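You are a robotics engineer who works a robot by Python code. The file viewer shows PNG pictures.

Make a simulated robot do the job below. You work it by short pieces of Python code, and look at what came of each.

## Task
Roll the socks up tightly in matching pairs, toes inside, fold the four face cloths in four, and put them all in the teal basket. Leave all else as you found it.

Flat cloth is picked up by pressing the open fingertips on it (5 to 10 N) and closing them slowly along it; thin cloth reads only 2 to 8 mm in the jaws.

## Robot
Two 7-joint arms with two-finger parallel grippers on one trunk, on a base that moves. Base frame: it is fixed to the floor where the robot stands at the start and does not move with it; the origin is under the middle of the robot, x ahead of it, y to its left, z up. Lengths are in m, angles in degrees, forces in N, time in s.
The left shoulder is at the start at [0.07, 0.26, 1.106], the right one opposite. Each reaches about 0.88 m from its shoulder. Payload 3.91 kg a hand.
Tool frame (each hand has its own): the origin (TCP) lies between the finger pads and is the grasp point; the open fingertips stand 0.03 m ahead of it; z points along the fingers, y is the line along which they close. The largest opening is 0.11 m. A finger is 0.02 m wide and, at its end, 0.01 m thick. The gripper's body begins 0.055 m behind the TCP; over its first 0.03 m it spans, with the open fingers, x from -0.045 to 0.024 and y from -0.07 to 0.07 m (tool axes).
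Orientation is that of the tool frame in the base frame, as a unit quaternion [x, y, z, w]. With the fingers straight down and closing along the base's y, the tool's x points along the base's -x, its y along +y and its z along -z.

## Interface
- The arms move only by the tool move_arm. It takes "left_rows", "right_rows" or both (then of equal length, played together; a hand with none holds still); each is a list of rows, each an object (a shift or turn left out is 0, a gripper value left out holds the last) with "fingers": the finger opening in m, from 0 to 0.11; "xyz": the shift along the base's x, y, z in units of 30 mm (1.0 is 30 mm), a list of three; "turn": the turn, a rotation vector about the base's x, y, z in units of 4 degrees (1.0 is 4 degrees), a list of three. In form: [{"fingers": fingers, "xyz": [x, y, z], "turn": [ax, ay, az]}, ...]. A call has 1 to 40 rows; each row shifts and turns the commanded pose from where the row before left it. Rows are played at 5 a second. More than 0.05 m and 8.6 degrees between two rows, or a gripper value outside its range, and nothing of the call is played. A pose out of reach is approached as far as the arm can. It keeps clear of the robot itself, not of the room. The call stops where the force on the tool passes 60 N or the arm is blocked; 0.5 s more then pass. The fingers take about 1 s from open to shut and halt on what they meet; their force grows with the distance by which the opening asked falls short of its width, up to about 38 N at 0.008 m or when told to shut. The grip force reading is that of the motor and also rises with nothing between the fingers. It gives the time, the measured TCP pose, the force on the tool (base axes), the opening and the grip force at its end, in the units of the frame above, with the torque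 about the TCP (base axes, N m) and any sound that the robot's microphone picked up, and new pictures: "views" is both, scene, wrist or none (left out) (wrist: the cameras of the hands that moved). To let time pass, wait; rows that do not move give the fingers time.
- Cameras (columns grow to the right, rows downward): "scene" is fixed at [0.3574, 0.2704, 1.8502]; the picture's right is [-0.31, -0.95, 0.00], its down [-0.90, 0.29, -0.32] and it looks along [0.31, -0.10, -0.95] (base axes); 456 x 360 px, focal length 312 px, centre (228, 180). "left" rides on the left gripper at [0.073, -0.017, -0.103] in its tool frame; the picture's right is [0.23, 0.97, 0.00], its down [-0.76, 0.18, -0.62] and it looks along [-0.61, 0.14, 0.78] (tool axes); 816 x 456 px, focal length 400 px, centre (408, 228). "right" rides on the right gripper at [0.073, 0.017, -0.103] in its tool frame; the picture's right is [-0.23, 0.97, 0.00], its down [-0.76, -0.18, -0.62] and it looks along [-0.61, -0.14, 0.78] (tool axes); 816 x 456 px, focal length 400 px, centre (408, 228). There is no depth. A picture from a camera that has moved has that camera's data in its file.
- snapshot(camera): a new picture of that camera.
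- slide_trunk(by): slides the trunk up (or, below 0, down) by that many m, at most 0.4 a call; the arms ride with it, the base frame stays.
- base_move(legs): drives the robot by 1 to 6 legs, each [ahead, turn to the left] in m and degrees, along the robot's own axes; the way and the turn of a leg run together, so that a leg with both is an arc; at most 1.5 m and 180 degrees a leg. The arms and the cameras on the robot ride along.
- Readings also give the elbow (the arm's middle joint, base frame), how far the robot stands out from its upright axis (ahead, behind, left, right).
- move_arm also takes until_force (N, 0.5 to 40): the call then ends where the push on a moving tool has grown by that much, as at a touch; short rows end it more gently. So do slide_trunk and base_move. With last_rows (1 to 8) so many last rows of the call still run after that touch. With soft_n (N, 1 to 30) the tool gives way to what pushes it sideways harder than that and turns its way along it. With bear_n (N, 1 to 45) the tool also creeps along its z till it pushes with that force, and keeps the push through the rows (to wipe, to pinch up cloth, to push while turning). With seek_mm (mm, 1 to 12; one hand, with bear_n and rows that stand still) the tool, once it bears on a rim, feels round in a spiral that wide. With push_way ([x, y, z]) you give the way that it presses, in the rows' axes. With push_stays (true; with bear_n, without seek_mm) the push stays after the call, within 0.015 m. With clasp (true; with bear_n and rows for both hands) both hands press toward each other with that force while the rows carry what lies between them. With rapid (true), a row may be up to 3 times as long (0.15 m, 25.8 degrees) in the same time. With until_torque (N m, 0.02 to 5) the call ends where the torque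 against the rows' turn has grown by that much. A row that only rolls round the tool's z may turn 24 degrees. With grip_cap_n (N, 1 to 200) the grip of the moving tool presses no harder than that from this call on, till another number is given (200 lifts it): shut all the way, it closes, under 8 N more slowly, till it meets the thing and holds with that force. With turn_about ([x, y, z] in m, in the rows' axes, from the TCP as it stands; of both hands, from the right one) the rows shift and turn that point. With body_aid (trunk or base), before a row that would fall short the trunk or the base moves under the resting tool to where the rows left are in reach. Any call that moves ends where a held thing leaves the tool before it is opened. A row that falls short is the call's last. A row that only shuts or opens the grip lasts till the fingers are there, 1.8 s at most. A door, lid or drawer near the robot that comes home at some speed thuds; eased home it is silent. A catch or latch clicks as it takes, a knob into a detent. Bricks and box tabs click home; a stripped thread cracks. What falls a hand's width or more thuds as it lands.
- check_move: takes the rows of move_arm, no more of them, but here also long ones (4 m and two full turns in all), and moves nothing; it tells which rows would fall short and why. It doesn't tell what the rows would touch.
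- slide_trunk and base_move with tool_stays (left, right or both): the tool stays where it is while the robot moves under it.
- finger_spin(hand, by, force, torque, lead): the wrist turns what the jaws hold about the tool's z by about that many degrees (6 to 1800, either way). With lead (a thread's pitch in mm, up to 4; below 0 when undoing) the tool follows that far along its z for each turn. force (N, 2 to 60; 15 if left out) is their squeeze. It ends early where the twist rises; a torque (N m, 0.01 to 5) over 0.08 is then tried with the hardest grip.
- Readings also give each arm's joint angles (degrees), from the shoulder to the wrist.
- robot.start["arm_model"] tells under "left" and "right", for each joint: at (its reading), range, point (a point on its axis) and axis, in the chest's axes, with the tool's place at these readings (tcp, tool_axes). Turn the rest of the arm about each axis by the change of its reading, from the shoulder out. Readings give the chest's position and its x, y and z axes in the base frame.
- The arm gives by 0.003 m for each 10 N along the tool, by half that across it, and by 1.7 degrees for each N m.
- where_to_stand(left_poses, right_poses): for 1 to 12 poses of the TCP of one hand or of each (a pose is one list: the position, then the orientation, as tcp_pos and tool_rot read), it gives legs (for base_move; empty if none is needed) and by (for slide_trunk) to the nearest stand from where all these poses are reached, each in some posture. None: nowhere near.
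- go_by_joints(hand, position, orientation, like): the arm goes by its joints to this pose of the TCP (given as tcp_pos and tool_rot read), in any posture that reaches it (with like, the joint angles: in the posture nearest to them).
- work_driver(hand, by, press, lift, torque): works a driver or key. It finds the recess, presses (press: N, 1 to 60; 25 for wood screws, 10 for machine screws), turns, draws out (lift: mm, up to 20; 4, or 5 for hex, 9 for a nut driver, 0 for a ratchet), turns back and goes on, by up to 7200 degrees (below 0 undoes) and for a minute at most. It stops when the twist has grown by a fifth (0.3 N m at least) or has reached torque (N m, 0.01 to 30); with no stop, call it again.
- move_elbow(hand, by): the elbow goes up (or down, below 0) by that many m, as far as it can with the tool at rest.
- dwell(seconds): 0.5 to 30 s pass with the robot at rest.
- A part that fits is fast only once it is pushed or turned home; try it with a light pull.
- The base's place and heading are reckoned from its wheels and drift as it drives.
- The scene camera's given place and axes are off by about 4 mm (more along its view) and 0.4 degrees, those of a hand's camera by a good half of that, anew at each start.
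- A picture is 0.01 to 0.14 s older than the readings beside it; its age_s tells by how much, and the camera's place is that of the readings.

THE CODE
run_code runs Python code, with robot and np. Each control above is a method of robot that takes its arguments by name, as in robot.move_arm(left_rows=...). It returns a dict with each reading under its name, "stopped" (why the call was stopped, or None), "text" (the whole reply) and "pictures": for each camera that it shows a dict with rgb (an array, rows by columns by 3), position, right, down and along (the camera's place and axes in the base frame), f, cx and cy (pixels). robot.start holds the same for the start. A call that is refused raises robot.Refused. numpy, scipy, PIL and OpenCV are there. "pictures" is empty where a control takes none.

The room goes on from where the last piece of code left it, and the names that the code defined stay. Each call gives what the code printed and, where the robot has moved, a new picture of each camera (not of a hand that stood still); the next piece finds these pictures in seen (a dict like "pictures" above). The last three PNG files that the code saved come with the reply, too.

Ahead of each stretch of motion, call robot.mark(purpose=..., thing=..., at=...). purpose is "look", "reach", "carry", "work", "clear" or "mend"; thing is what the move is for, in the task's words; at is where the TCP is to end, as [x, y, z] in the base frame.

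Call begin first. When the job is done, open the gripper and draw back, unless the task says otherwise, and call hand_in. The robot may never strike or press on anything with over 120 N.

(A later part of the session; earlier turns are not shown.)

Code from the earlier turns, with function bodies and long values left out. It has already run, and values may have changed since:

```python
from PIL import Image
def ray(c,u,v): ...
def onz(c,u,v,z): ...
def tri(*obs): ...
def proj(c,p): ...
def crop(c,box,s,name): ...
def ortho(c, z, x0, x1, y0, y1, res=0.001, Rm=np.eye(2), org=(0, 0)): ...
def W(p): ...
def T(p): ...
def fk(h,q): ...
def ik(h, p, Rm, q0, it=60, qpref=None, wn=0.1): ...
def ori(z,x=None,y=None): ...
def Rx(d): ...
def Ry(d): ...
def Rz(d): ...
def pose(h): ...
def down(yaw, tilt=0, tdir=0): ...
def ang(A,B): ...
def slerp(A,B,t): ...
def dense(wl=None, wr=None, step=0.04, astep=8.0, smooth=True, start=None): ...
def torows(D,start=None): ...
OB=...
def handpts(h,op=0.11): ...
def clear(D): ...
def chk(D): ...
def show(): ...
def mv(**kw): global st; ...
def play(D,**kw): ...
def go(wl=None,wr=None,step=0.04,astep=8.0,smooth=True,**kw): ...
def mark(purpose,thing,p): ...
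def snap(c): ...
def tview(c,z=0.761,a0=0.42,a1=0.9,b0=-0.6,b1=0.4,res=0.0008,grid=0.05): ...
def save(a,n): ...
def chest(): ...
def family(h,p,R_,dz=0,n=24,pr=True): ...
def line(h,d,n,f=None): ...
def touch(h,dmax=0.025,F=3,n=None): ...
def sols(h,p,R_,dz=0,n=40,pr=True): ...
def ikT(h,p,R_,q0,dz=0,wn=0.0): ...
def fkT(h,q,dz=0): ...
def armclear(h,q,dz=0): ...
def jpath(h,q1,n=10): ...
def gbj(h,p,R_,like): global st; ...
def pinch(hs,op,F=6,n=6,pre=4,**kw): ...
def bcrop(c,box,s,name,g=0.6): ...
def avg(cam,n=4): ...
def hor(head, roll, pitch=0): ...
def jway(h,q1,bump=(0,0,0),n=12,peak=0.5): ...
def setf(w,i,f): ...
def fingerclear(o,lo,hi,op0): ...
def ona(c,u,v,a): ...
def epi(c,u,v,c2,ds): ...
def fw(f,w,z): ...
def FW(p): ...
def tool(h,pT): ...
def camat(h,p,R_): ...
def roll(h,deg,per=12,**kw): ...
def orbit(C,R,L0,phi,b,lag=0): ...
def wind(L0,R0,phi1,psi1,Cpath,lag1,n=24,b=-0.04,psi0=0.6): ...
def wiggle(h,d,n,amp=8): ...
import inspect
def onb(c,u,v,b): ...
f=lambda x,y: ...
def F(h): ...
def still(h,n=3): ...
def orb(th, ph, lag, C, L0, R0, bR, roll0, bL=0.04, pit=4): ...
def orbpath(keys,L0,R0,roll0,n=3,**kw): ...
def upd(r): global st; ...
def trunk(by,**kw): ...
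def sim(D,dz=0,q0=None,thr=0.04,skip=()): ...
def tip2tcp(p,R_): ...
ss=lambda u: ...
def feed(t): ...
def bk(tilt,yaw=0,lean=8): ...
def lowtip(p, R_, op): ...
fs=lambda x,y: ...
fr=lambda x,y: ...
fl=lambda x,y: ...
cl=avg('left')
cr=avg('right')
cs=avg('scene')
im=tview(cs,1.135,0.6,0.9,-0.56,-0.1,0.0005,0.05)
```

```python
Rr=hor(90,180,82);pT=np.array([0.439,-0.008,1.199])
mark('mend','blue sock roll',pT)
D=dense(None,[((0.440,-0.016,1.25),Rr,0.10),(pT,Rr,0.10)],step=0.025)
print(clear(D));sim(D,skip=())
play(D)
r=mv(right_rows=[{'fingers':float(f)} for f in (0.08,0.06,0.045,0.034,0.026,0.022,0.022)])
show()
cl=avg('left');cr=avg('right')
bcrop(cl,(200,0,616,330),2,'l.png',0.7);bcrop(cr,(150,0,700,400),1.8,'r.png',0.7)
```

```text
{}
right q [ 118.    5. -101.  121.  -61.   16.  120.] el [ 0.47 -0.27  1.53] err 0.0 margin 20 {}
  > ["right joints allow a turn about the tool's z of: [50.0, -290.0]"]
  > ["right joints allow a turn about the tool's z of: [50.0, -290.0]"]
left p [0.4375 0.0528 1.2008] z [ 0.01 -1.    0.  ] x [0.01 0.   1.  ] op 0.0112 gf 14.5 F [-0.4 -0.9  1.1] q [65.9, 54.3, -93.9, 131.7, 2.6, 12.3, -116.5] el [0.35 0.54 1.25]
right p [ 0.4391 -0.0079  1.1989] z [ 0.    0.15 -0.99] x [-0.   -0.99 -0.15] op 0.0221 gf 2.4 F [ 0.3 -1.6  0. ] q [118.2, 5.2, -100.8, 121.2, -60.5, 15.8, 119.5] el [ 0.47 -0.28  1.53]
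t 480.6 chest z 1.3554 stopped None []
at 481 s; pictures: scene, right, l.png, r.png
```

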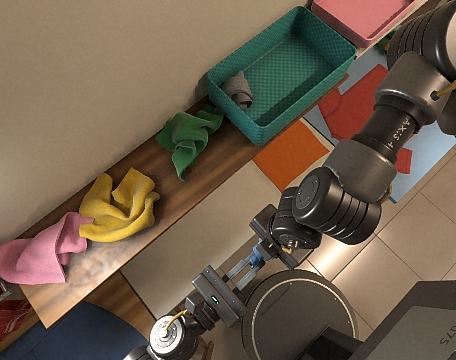

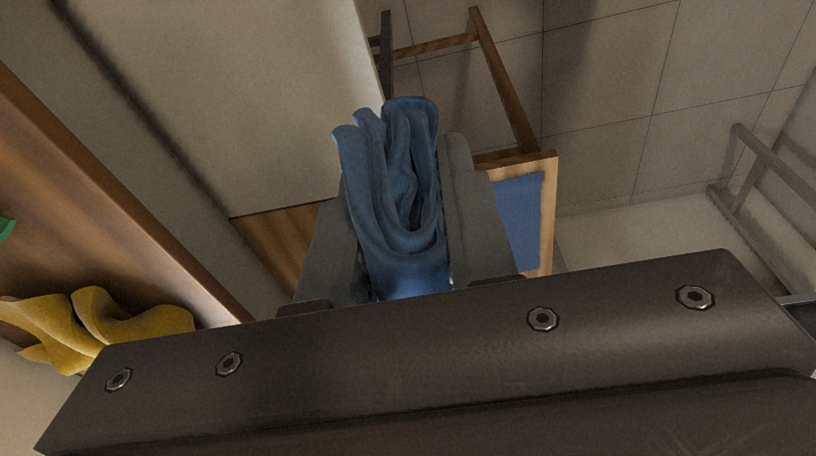

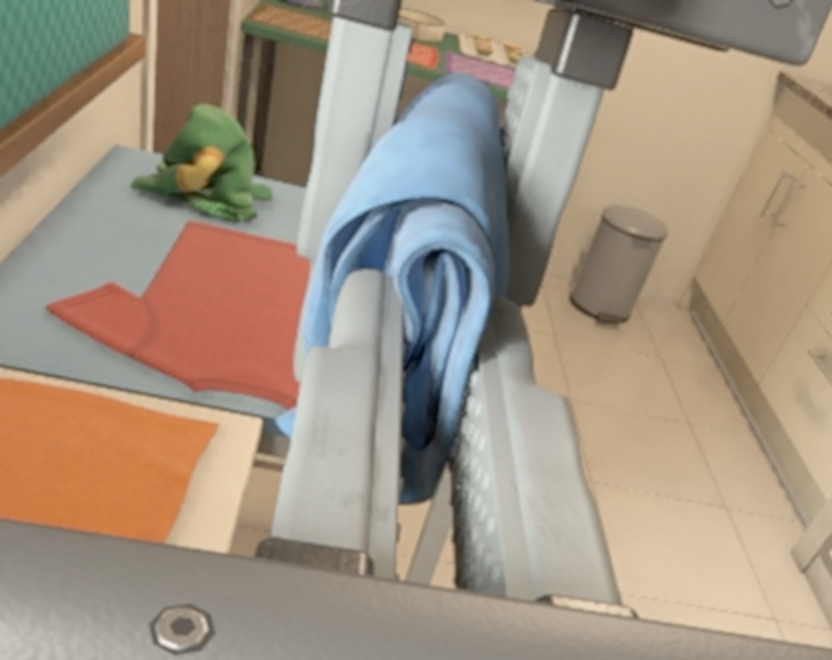

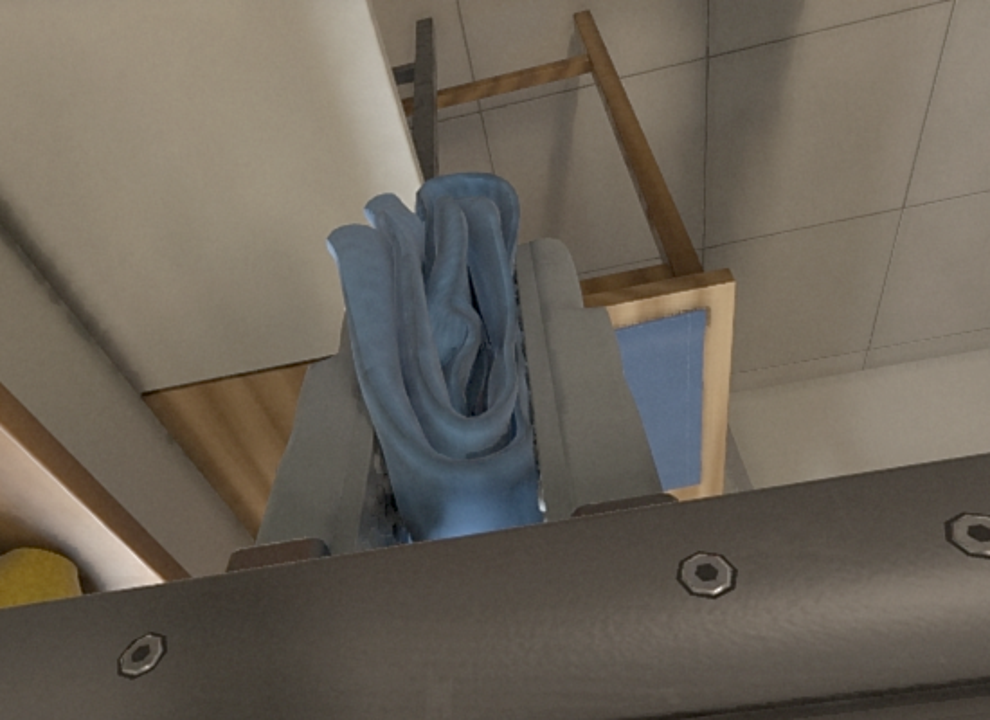

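```python
pL,RL=pose('left')
mark('clear','blue sock roll',(0.438,0.14,1.201))
r=mv(left_rows=[{'fingers':0.019},{'fingers':0.019}]+line('left',(0,0.04,0),4,0.019)+line('left',(0,0.05,0),2,0.019))
show()
cl=avg('left');cr=avg('right')
bcrop(cl,(200,0,616,330),2,'l.png',0.7);bcrop(cr,(150,0,700,400),1.8,'r.png',0.7)
```

```text
> ["left joints allow a turn about the tool's z of: [50.0, -280.0]"]
left p [0.4377 0.1417 1.201 ] z [ 0.01 -1.    0.  ] x [0. 0. 1.] op 0.019 gf 0.1 F [-0.7 -2.   1. ] q [67.3, 68.4, -95.2, 129.9, 2.4, 28.3, -116.1] el [0.28 0.59 1.29]
right p [ 0.4388 -0.0086  1.1987] z [-0.    0.15 -0.99] x [ 0.   -0.99 -0.15] op 0.0221 gf 2.2 F [-0.  -0.5  0. ] q [118.3, 5.2, -100.7, 121.3, -60.5, 15.8, 119.6] el [ 0.47 -0.28  1.53]
t 483.1 chest z 1.3544 stopped None []
at 483 s; pictures: scene, left, l.png, r.png
```

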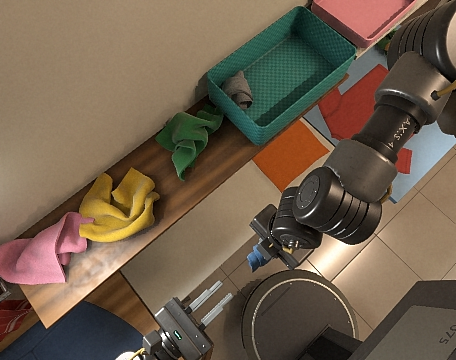

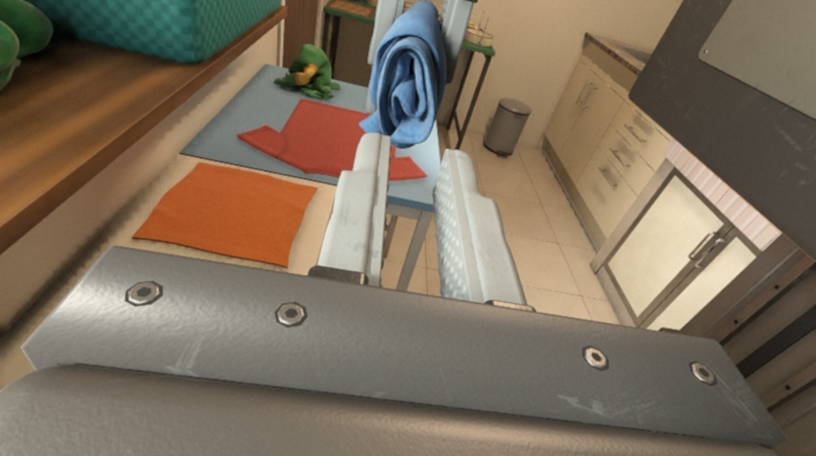

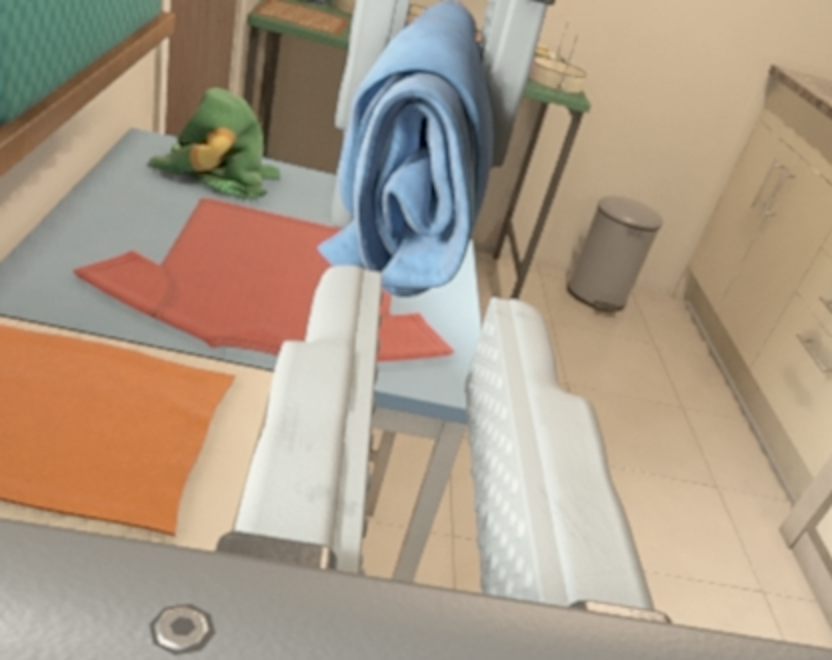

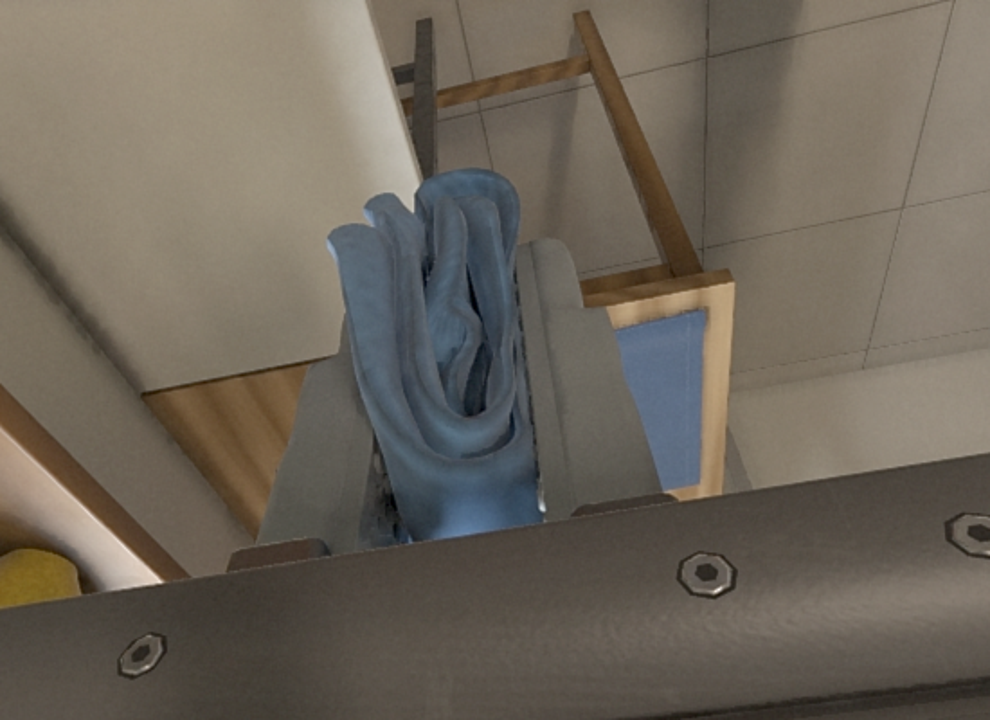

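```python
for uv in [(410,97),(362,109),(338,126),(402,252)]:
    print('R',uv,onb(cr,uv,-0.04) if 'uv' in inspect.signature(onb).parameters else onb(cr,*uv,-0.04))
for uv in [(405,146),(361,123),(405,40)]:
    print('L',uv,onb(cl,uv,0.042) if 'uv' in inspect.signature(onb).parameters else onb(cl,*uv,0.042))
Rf=Rz(90)@Rr
w=[((0.50,-0.09,1.275),slerp(Rr,Rf,0.25),None),((0.62,-0.22,1.29),slerp(Rr,Rf,0.7),None),((0.72,-0.305,1.26),Rf,None),((0.725,-0.305,1.16),Rf,None)]
D=dense(None,w);print(clear(D));sim(D)
```

```text
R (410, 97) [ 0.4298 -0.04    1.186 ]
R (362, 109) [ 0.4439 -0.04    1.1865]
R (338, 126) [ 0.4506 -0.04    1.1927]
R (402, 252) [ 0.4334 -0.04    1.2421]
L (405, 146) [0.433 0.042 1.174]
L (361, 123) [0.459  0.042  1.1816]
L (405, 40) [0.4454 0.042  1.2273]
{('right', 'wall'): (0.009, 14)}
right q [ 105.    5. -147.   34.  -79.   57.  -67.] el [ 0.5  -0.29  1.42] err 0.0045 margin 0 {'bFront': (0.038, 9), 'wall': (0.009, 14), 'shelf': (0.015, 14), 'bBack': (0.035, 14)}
at 483 s; pictures: none, as the robot has not moved
```

```python
for yaw,pit,pa,pb in [(60,90,0.73,-0.298),(50,90,0.725,-0.295),(60,94,0.73,-0.298)]:
    Rf=Rz(yaw)@Ry(0)@Rr@np.eye(3);Rf=Rz(yaw)@Rx(-(pit-82))@Rr
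    w=[((0.50,-0.09,1.27),slerp(Rr,Rf,0.3),None),((0.62,-0.22,1.275),slerp(Rr,Rf,0.8),None),((pa-0.005,pb,1.25),Rf,None),((pa,pb,1.141),Rf,None)]
    D=dense(None,w);print(yaw,pit,Rf[:,2].round(2),Rf[:,0].round(2),clear(D));sim(D)
```

```text
60 90 [ 0.  0. -1.] [ 0.87 -0.5   0.  ] {('right', 'bFront'): (0.007, 13)}
right q [ 111.   14. -141.   60.  -58.   40.  -11.] el [ 0.49 -0.34  1.47] err 0.0 margin 4 {'bFront': (0.007, 13), 'shelf': (-0.004, 13), 'wall': (0.037, 13), 'bLeft': (0.033, 13)}
50 90 [ 0.  0. -1.] [ 0.77 -0.64  0.  ] {('right', 'bFront'): (0.0, 13)}
right q [ 111.   15. -140.   62.  -59.   38.   -1.] el [ 0.48 -0.35  1.47] err 0.0 margin 6 {'bFront': (0.0, 13), 'shelf': (-0.004, 13), 'bLeft': (0.03, 13)}
60 94 [ 0.06 -0.03 -1.  ] [ 0.86 -0.5   0.07] {('right', 'bFront'): (0.004, 13)}
right q [ 112.   15. -139.   65.  -57.   33.   -9.] el [ 0.48 -0.35  1.47] err 0.0 margin 7 {'bFront': (0.004, 13), 'shelf': (-0.004, 13), 'bLeft': (0.031, 13)}
at 483 s; pictures: none, as the robot has not moved
```

```python
Rf=Rz(60)@Rx(-10)@Rr;pa,pb=0.734,-0.303
w=[((0.50,-0.09,1.27),slerp(Rr,Rf,0.3),None),((0.62,-0.22,1.275),slerp(Rr,Rf,0.8),None),((pa-0.005,pb,1.25),Rf,None),((pa,pb,1.165),Rf,None)]
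mark('carry','blue sock roll',(pa,pb,1.142))
play(dense(None,w))
r=mv(right_rows=line('right',(0,0,-0.023),4),until_force=4)
show()
cr=avg('right');bcrop(cr,(100,0,750,400),1.6,'r.png',0.7)
```

```text
> ["right joints allow a turn about the tool's z of: [200.0, -160.0]"]
  > ["right joints allow a turn about the tool's z of: [200.0, -160.0]"]
left p [0.4375 0.142  1.2011] z [ 0.01 -1.    0.  ] x [0.01 0.   1.  ] op 0.019 gf 0.1 F [-0.4 -2.   1.1] q [67.2, 68.3, -95.3, 129.8, 2.5, 28.3, -116.3] el [0.28 0.59 1.29]
right p [ 0.7338 -0.3022  1.1426] z [ 0.03 -0.01 -1.  ] x [ 0.86 -0.5   0.04] op 0.0218 gf 1.9 F [-0.  -0.5  0.6] q [107.7, 16.3, -129.9, 56.4, -68.5, 31.2, -19.0] el [ 0.49 -0.36  1.45]
t 488.0 chest z 1.3555 stopped None []
at 488 s; pictures: scene, right, left, r.png
```

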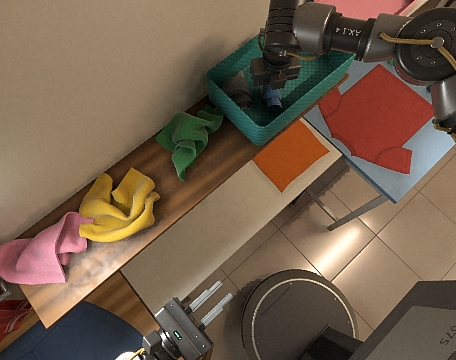

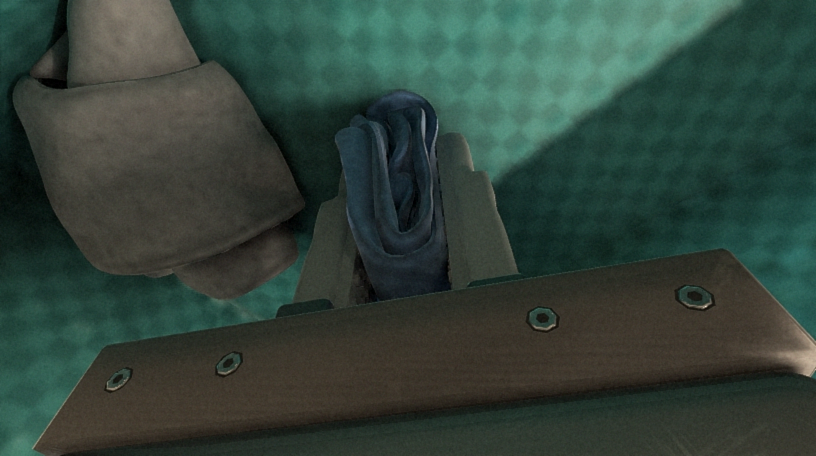

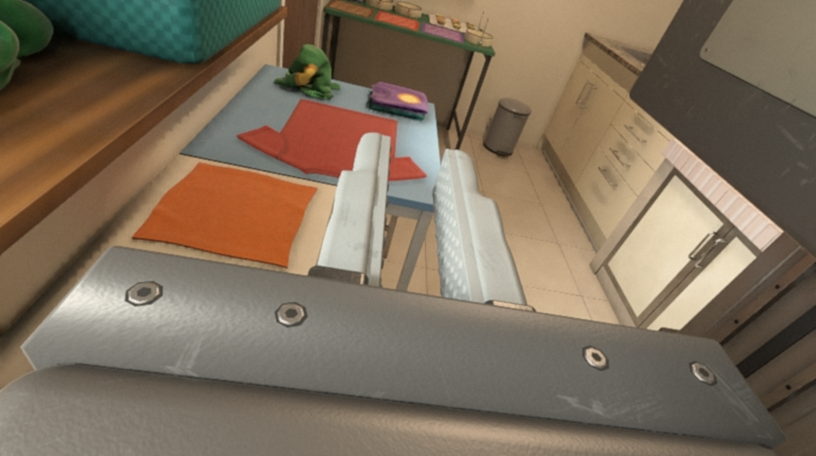

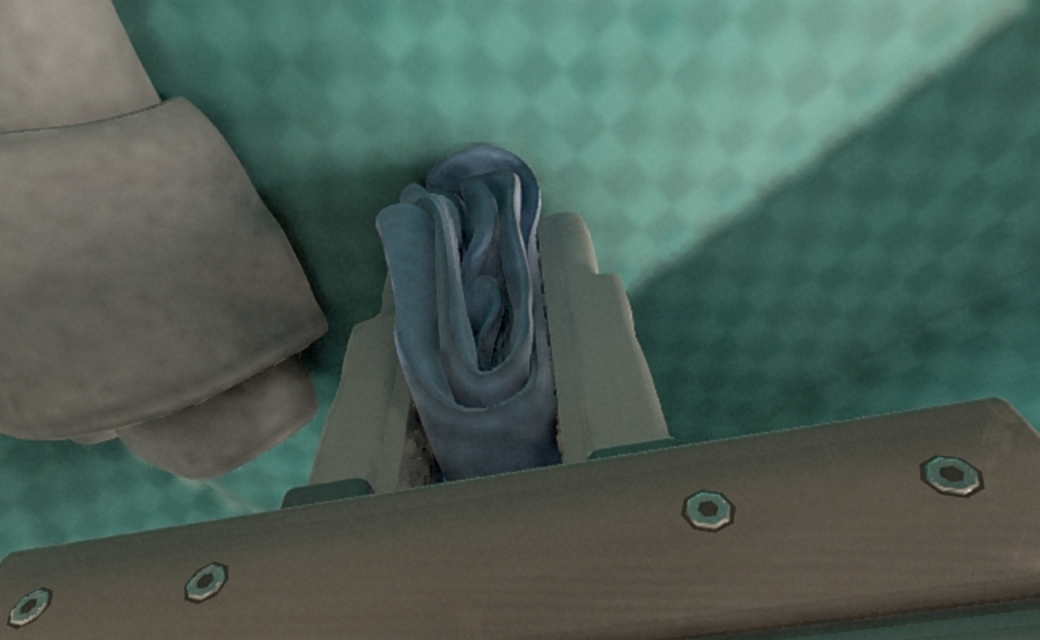

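```python
mark('clear','blue sock roll',(0.734,-0.302,1.14))
r=mv(right_rows=line('right',(0,0,-0.002),1,0.028)+[{'fingers':float(f)} for f in (0.036,0.044,0.052,0.06,0.06)])
show()
cr=avg('right');bcrop(cr,(100,0,750,400),1.6,'r.png',0.6)
```

```text
> ["right joints allow a turn about the tool's z of: [200.0, -160.0]"]
left p [0.4375 0.1419 1.2012] z [ 0.01 -1.    0.  ] x [0.01 0.   1.  ] op 0.019 gf 0.0 F [-0.6 -2.   1.3] q [67.2, 68.3, -95.3, 129.8, 2.5, 28.3, -116.3] el [0.28 0.59 1.29]
right p [ 0.7339 -0.3026  1.1405] z [ 0.03 -0.01 -1.  ] x [ 0.86 -0.5   0.04] op 0.0598 gf 0.0 F [-0.  -0.5  0.3] q [107.5, 16.3, -129.9, 56.4, -68.4, 31.0, -18.9] el [ 0.49 -0.36  1.45]
t 489.5 chest z 1.3555 stopped None []
at 490 s; pictures: scene, right, r.png
```

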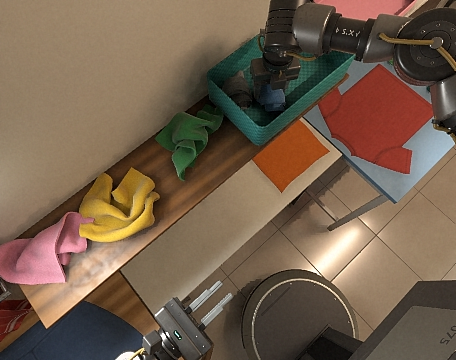

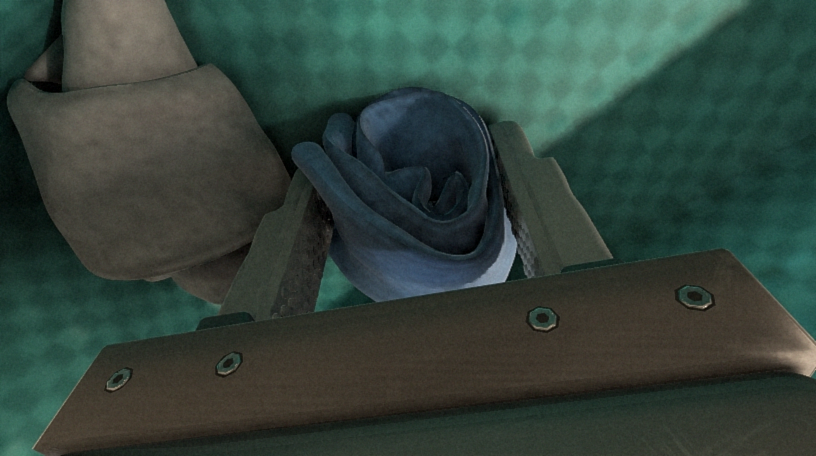

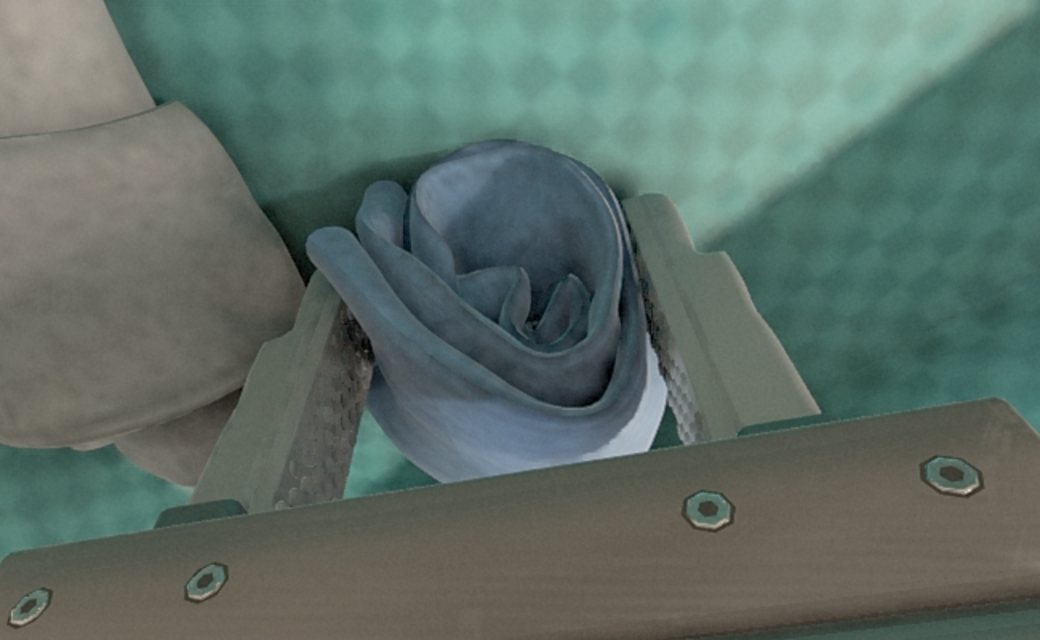

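```python
p,R_=pose('right');n=np.array([np.cos(np.radians(60)),np.sin(np.radians(60)),0])
mark('clear','blue sock roll',p+[0,0,0.09]-0.005*n)
r=mv(right_rows=line('right',-0.005*n,2,0.072)+[{'fingers':0.072}]+line('right',(0,0,0.04),5)+line('right',(0,0,0.05),3))
show()
cr=avg('right');bcrop(cr,(100,0,750,400),1.6,'r.png',0.6)
```

```text
> ["right joints allow a turn about the tool's z of: [200.0, -160.0]"]
left p [0.4378 0.1419 1.2011] z [ 0.01 -1.    0.  ] x [0.01 0.   1.  ] op 0.019 gf 0.0 F [-0.5 -1.5  1.2] q [67.2, 68.3, -95.3, 129.8, 2.5, 28.3, -116.3] el [0.28 0.59 1.29]
right p [ 0.7314 -0.3067  1.2306] z [ 0.03 -0.02 -1.  ] x [ 0.86 -0.5   0.03] op 0.0721 gf 0.1 F [ 0.3 -0.6  0.2] q [115.6, 13.8, -132.9, 52.4, -75.6, 39.6, -25.0] el [ 0.48 -0.34  1.5 ]
t 492.6 chest z 1.3555 stopped None []
at 493 s; pictures: scene, right, r.png
```

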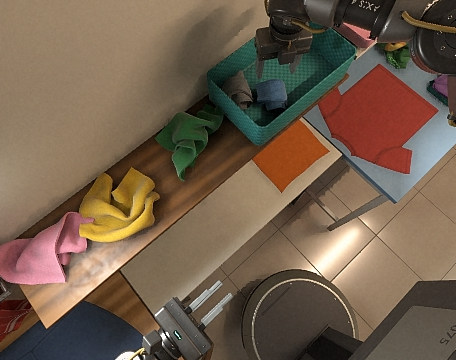

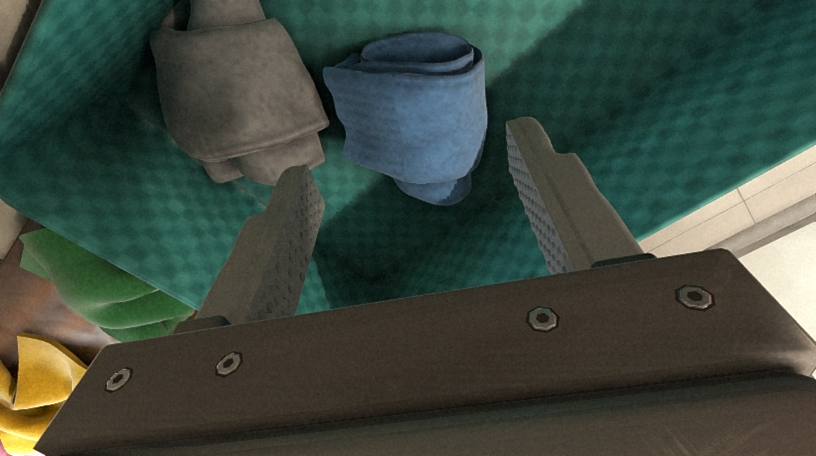

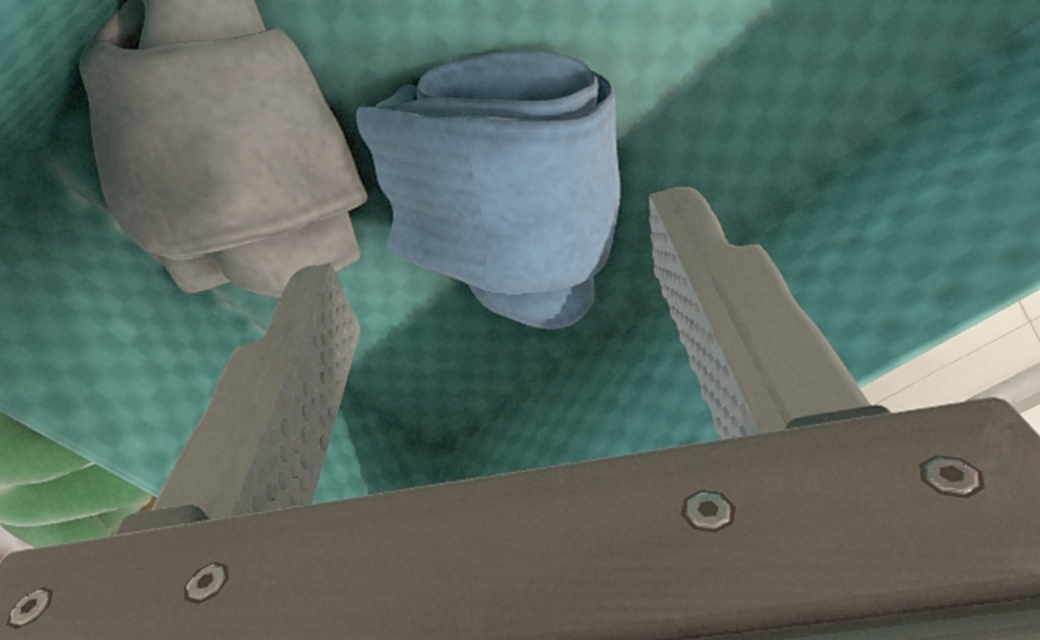

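```python
im=tview(cr,1.135,0.64,0.86,-0.40,-0.16,0.00025,0.01 if False else 0.025);im=(255*(im/255.)**0.6).astype(np.uint8);Image.fromarray(im).save('b.png')
cs=avg('scene');bcrop(cs,(200,50,310,140),8,'s.png',0.6)
```

```text
at 493 s; pictures: b.png, s.png
```

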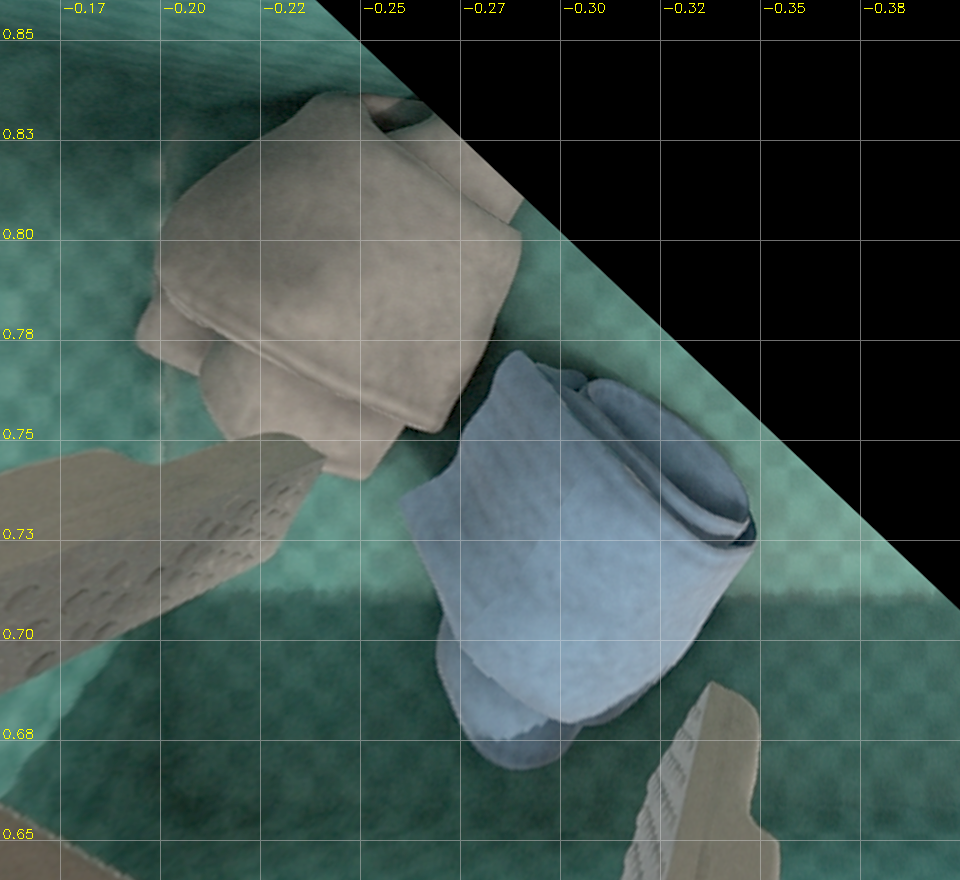

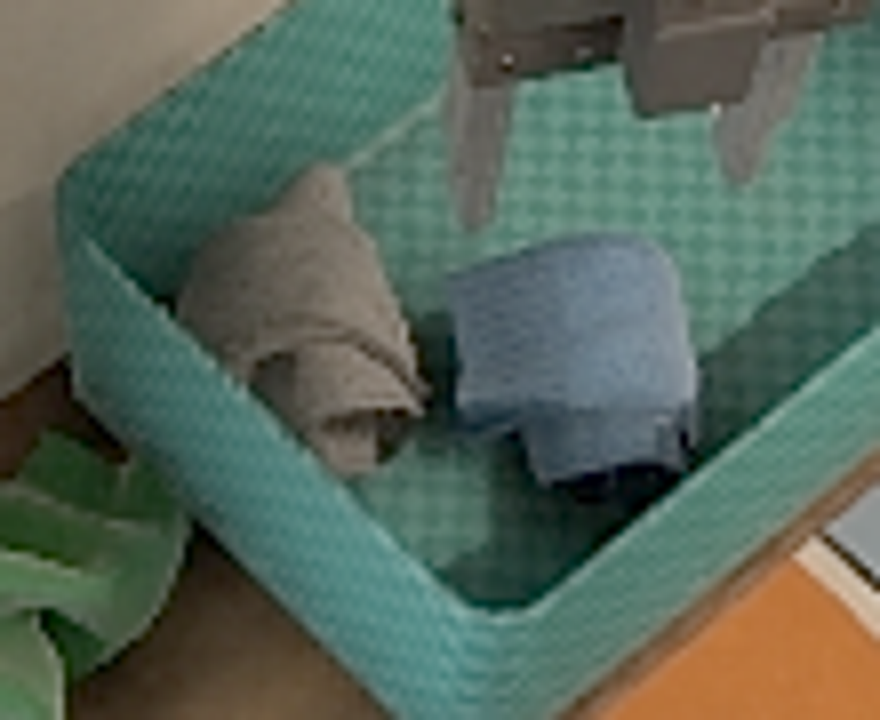

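```python
n=np.array([0.574,0.819,0]);p,R_=pose('right');R2=Rz(-5)@R_
p0=np.array([0.690,-0.354,1.155])
mark('work','blue sock roll',p0+0.04*n+[0,0,0.018])
w=[((0.700,-0.342,1.222),R2,0.0),(p0+[0,0,0.04],R2,0.0),(p0,R2,0.0)]
D=dense(None,w,step=0.018);print(clear(D));sim(D)
play(D)
r=mv(right_rows=line('right',0.012*n,2)+line('right',0.027*n+[0,0,0.016],6),until_force=4)
show()
cr=avg('right');bcrop(cr,(100,0,750,400),1.6,'r.png',0.6)
```

```text
{('right', 'bFront'): (0.007, 6)}
right q [ 112.   28. -126.   72.  -71.   24.  -13.] el [ 0.46 -0.43  1.47] err 0.0 margin 8 {'bFront': (0.007, 6), 'shelf': (0.01, 6)}
  > ["right joints allow a turn about the tool's z of: [190.0, -170.0]"]
  > ["right joints allow a turn about the tool's z of: [190.0, -170.0]"]
left p [0.4376 0.1421 1.2011] z [ 0.01 -1.    0.  ] x [0.01 0.   1.  ] op 0.019 gf 0.0 F [-0.2 -1.7  1.3] q [67.2, 68.3, -95.3, 129.8, 2.5, 28.3, -116.3] el [0.28 0.59 1.29]
right p [ 0.7117 -0.3215  1.1713] z [ 0.03 -0.02 -1.  ] x [ 0.82 -0.57  0.04] op 0.0 gf 28.9 F [-0.1 -0.6  0.3] q [111.3, 21.8, -125.7, 64.0, -73.2, 27.6, -14.2] el [ 0.47 -0.39  1.47]
t 496.8 chest z 1.3555 stopped None []
at 497 s; pictures: scene, right, r.png
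```

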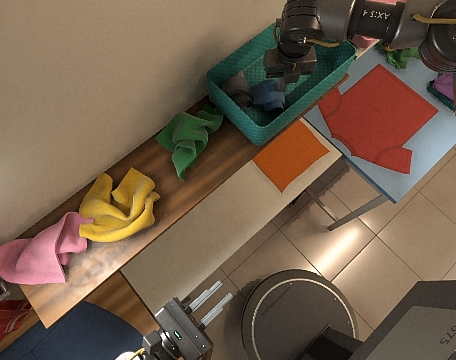

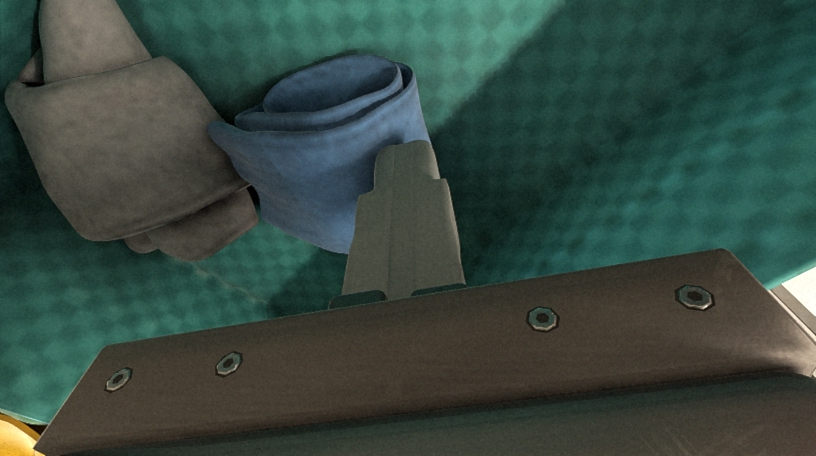

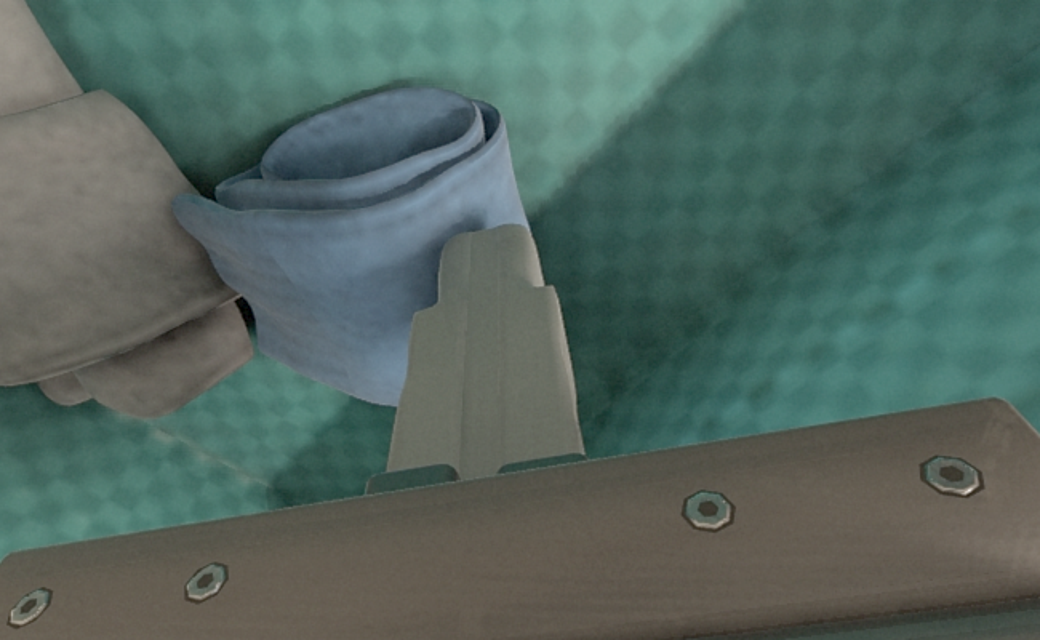

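```python
p,R_=pose('right')
mark('clear','blue sock roll',p+[0,0,0.08])
r=mv(right_rows=line('right',0.004*n+[0,0,0.024],4)+line('right',(0,0,0.056),3))
show()
cr=avg('right');bcrop(cr,(100,0,750,400),1.6,'r.png',0.6)
im=tview(cr,1.135,0.64,0.86,-0.40,-0.16,0.00025,0.025);im=(255*(im/255.)**0.6).astype(np.uint8);Image.fromarray(im).save('b.png')
cs=avg('scene');bcrop(cs,(200,50,310,140),8,'s.png',0.6)
```

```text
> ["right joints allow a turn about the tool's z of: [190.0, -160.0]"]
left p [0.4377 0.1418 1.2011] z [ 0.01 -1.    0.  ] x [0. 0. 1.] op 0.019 gf 0.0 F [-0.4 -1.7  1.1] q [67.2, 68.3, -95.3, 129.8, 2.5, 28.3, -116.2] el [0.28 0.59 1.29]
right p [ 0.7144 -0.3183  1.2511] z [ 0.03 -0.02 -1.  ] x [ 0.82 -0.57  0.04] op 0.0 gf 28.7 F [-0.2 -0.4  0.3] q [120.0, 16.8, -133.9, 59.4, -74.9, 39.7, -17.6] el [ 0.46 -0.36  1.52]
t 498.9 chest z 1.3554 stopped None []
at 499 s; pictures: scene, right, r.png, b.png, s.png
```

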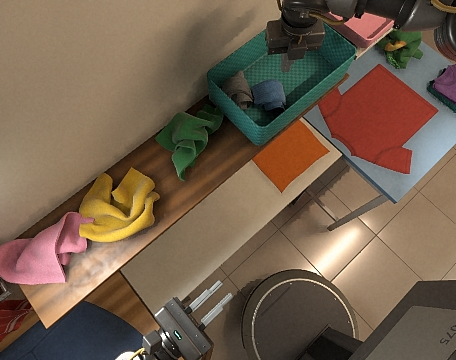

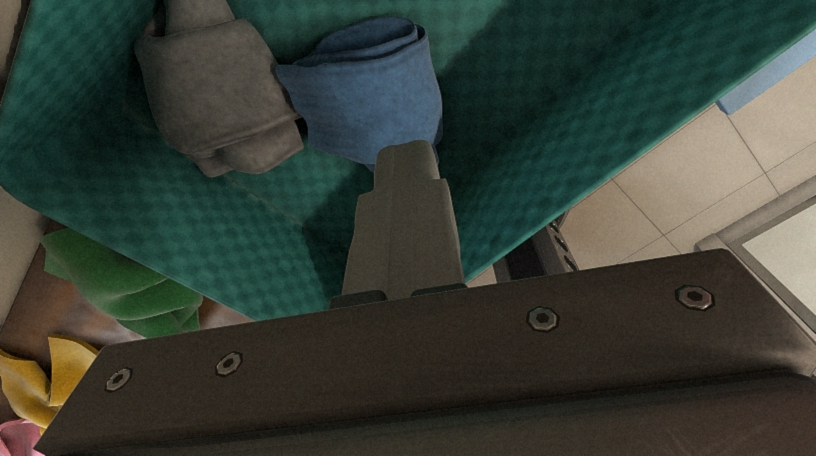

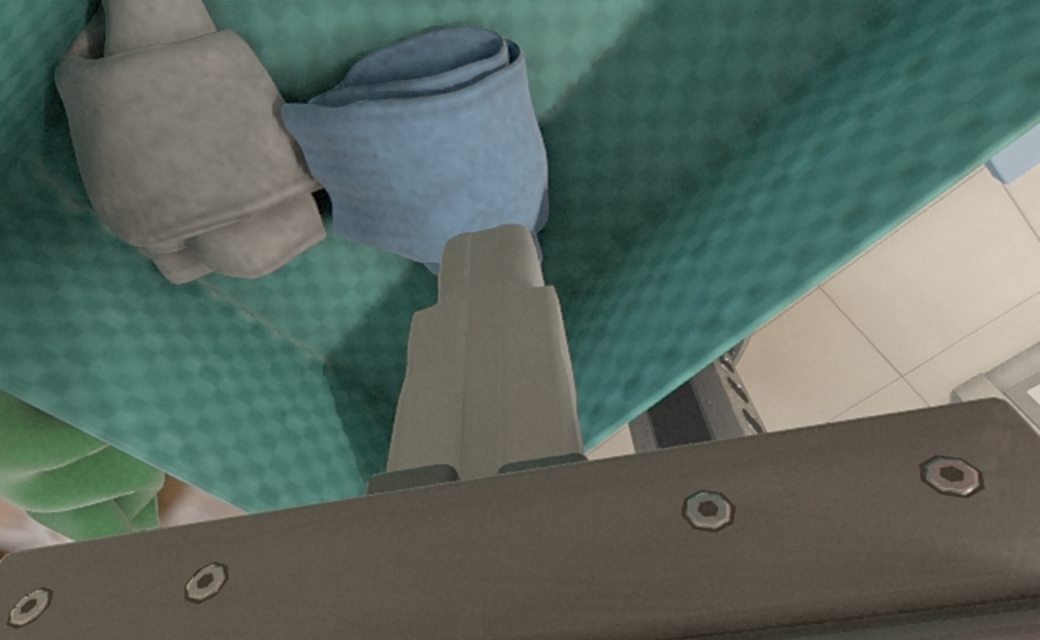

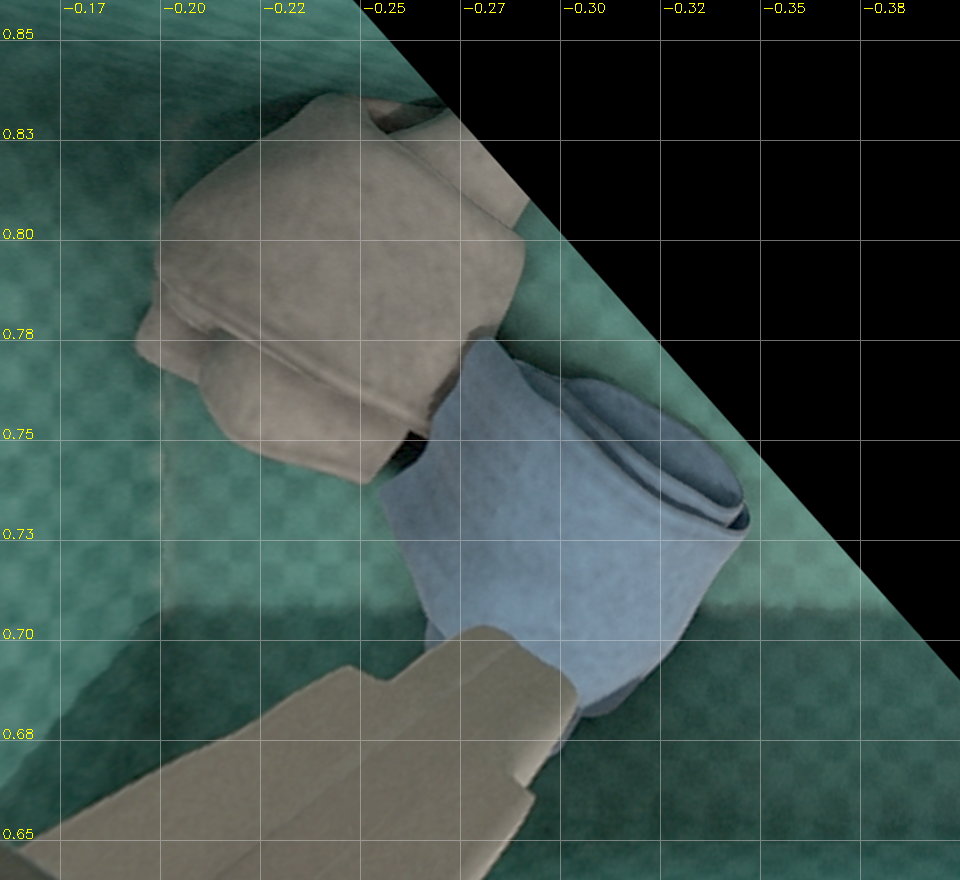

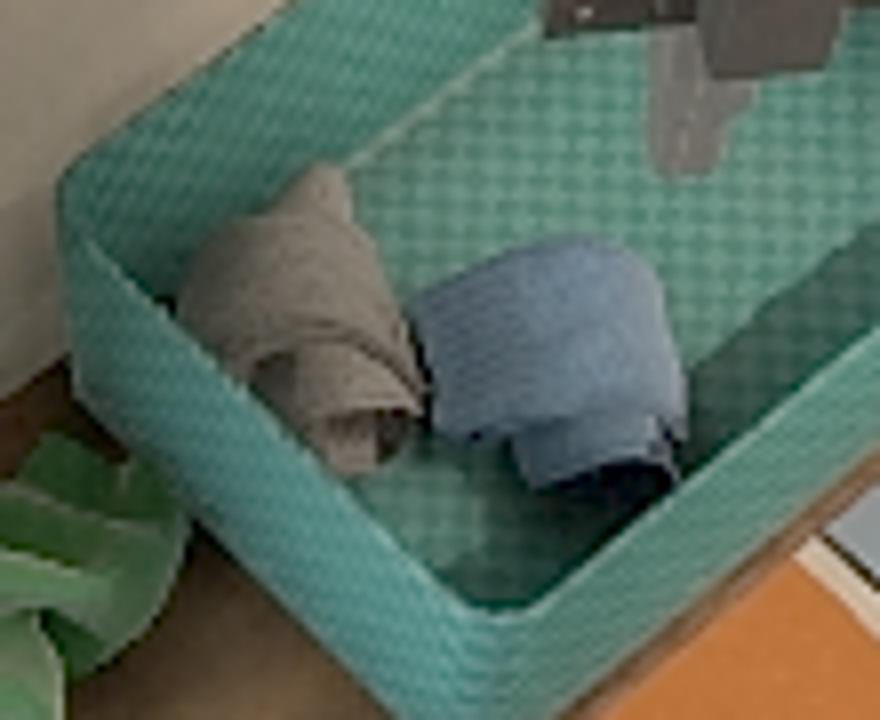

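```python
cl=avg('left')
im=tview(cl,0.762,0.48,0.86,-0.58,-0.18,0.0005,0.05);Image.fromarray(im).save('a.png')
im=tview(cs,0.762,0.48,0.86,-0.58,-0.18,0.0005,0.05);Image.fromarray(im).save('b.png')
RRs=down(90,55,90);RLs=down(-90,55,-90)
print(RRs.round(2))
for p in [(0.68,-0.275,0.762),(0.61,-0.02,0.762),(0.72,-0.24,0.762),(0.49,-0.24,0.78)]:
    print('R',p);sols('right',tip2tcp(p,RRs),RRs,dz=-0.25,n=20)
for p in [(0.72,-0.015,0.762),(0.49,-0.015,0.78)]:
    print('L',p);sols('left',tip2tcp(p,RLs),RLs,dz=-0.25,n=20)
```

```text
[[ 0.    1.    0.  ]
 [ 0.57 -0.    0.82]
 [ 0.82  0.   -0.57]]
R (0.68, -0.275, 0.762)
   [  78.   41.  -97.   57.  -49.   52. -151.] elbow [ 0.43 -0.49  1.04] margin 21
   [  85.   42. -116.   63.  -23.   55. -132.] elbow [ 0.43 -0.5   1.06] margin 31
   [  88.   41. -129.   65.   -4.   56. -119.] elbow [ 0.43 -0.5   1.08] margin 18
   [  92.   37. -147.   63.   24.   55. -100.] elbow [ 0.44 -0.49  1.09] margin 0
R (0.61, -0.02, 0.762)
   [  45.   15.  -30.   80.  -83.  -10. -146.] elbow [ 0.41 -0.35  0.86] margin 1
   [  63.   28.  -73.   87.  -48.   11. -130.] elbow [ 0.44 -0.43  0.95] margin 36
   [  84.   28. -116.   91.  -11.   19. -111.] elbow [ 0.48 -0.42  1.06] margin 31
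   [  96.   18. -145.   90.   18.   18.  -96.] elbow [ 0.5  -0.37  1.12] margin 2
R (0.72, -0.24, 0.762)
   [  66.   17. -125.    2.   70.   86.  -49.] elbow [ 0.46 -0.36  0.94] margin 0
   [  67.    3.   34.   20.   71. -115.    5.] elbow [ 0.49 -0.31  0.98] margin 0
   [  79.   30. -101.   42.  -50.   58. -153.] elbow [ 0.47 -0.43  1.04] margin 19
   [  83.   33. -114.   51.  -26.   59. -133.] elbow [ 0.46 -0.45  1.05] margin 33
   [  87.   31. -140.   52.   21.   59.  -97.] elbow [ 0.46 -0.45  1.06] margin 7
R (0.49, -0.24, 0.78)
   [  27.   48.  -17.  109.  -84.   14. -142.] elbow [ 0.27 -0.55  0.89] margin 0
   [  56.   66.  -72.  112.  -45.   23. -134.] elbow [ 0.29 -0.6   1.01] margin 32
   [  69.   67.  -91.  113.  -35.   24. -132.] elbow [ 0.3  -0.61  1.04] margin 31
   [ 103.   10.  146.  109.   83.   14. -105.] elbow [ 0.5  -0.36  1.16] margin 1
L (0.72, -0.015, 0.762)
   [ 58. -20.  64.  39. -65. -99. 134.] elbow [0.45 0.15 0.92] margin 3
   [ 65. -23.  45.  35.  68. -96.  19.] elbow [0.46 0.12 0.97] margin 0
   [  69.    7.  -57.   33.  -71.   17. -164.] elbow [0.49 0.27 0.99] margin 8
   [ 69.  -1.  -3.   6. -79. -30. 162.] elbow [0.49 0.24 1.  ] margin 4
   [  73.   13.  -82.   47.  -51.   31. -143.] elbow [0.49 0.3  1.  ] margin 29
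   [ 78.  -5. 147.  12.  79.  -0. -19.] elbow [0.49 0.23 1.  ] margin 0
   [ 77.  -6. 117.   4.  78. -28.  -4.] elbow [0.5  0.23 1.01] margin 2
   [ 72.  -1. -31.   7. -79.  -4. 172.] elbow [0.5  0.23 1.01] margin 0
   [  80.   15. -105.   56.  -25.   38. -121.] elbow [0.5  0.32 1.03] margin 38
   [  84.   14. -119.   58.   -8.   40. -107.] elbow [0.5  0.31 1.05] margin 28
   [  88.   11. -136.   57.   14.   40.  -91.] elbow [0.5  0.3  1.07] margin 11
L (0.49, -0.015, 0.78)
   [  68.   36.  -90.  116.  -32.   -4. -114.] elbow [0.43 0.45 0.98] margin 28
   [  83.   34. -113.  117.  -14.   -3. -110.] elbow [0.46 0.43 1.05] margin 27
   [  97.   24. -140.  117.   10.   -2. -104.] elbow [0.48 0.38 1.13] margin 7
at 499 s; pictures: a.png, b.png
```

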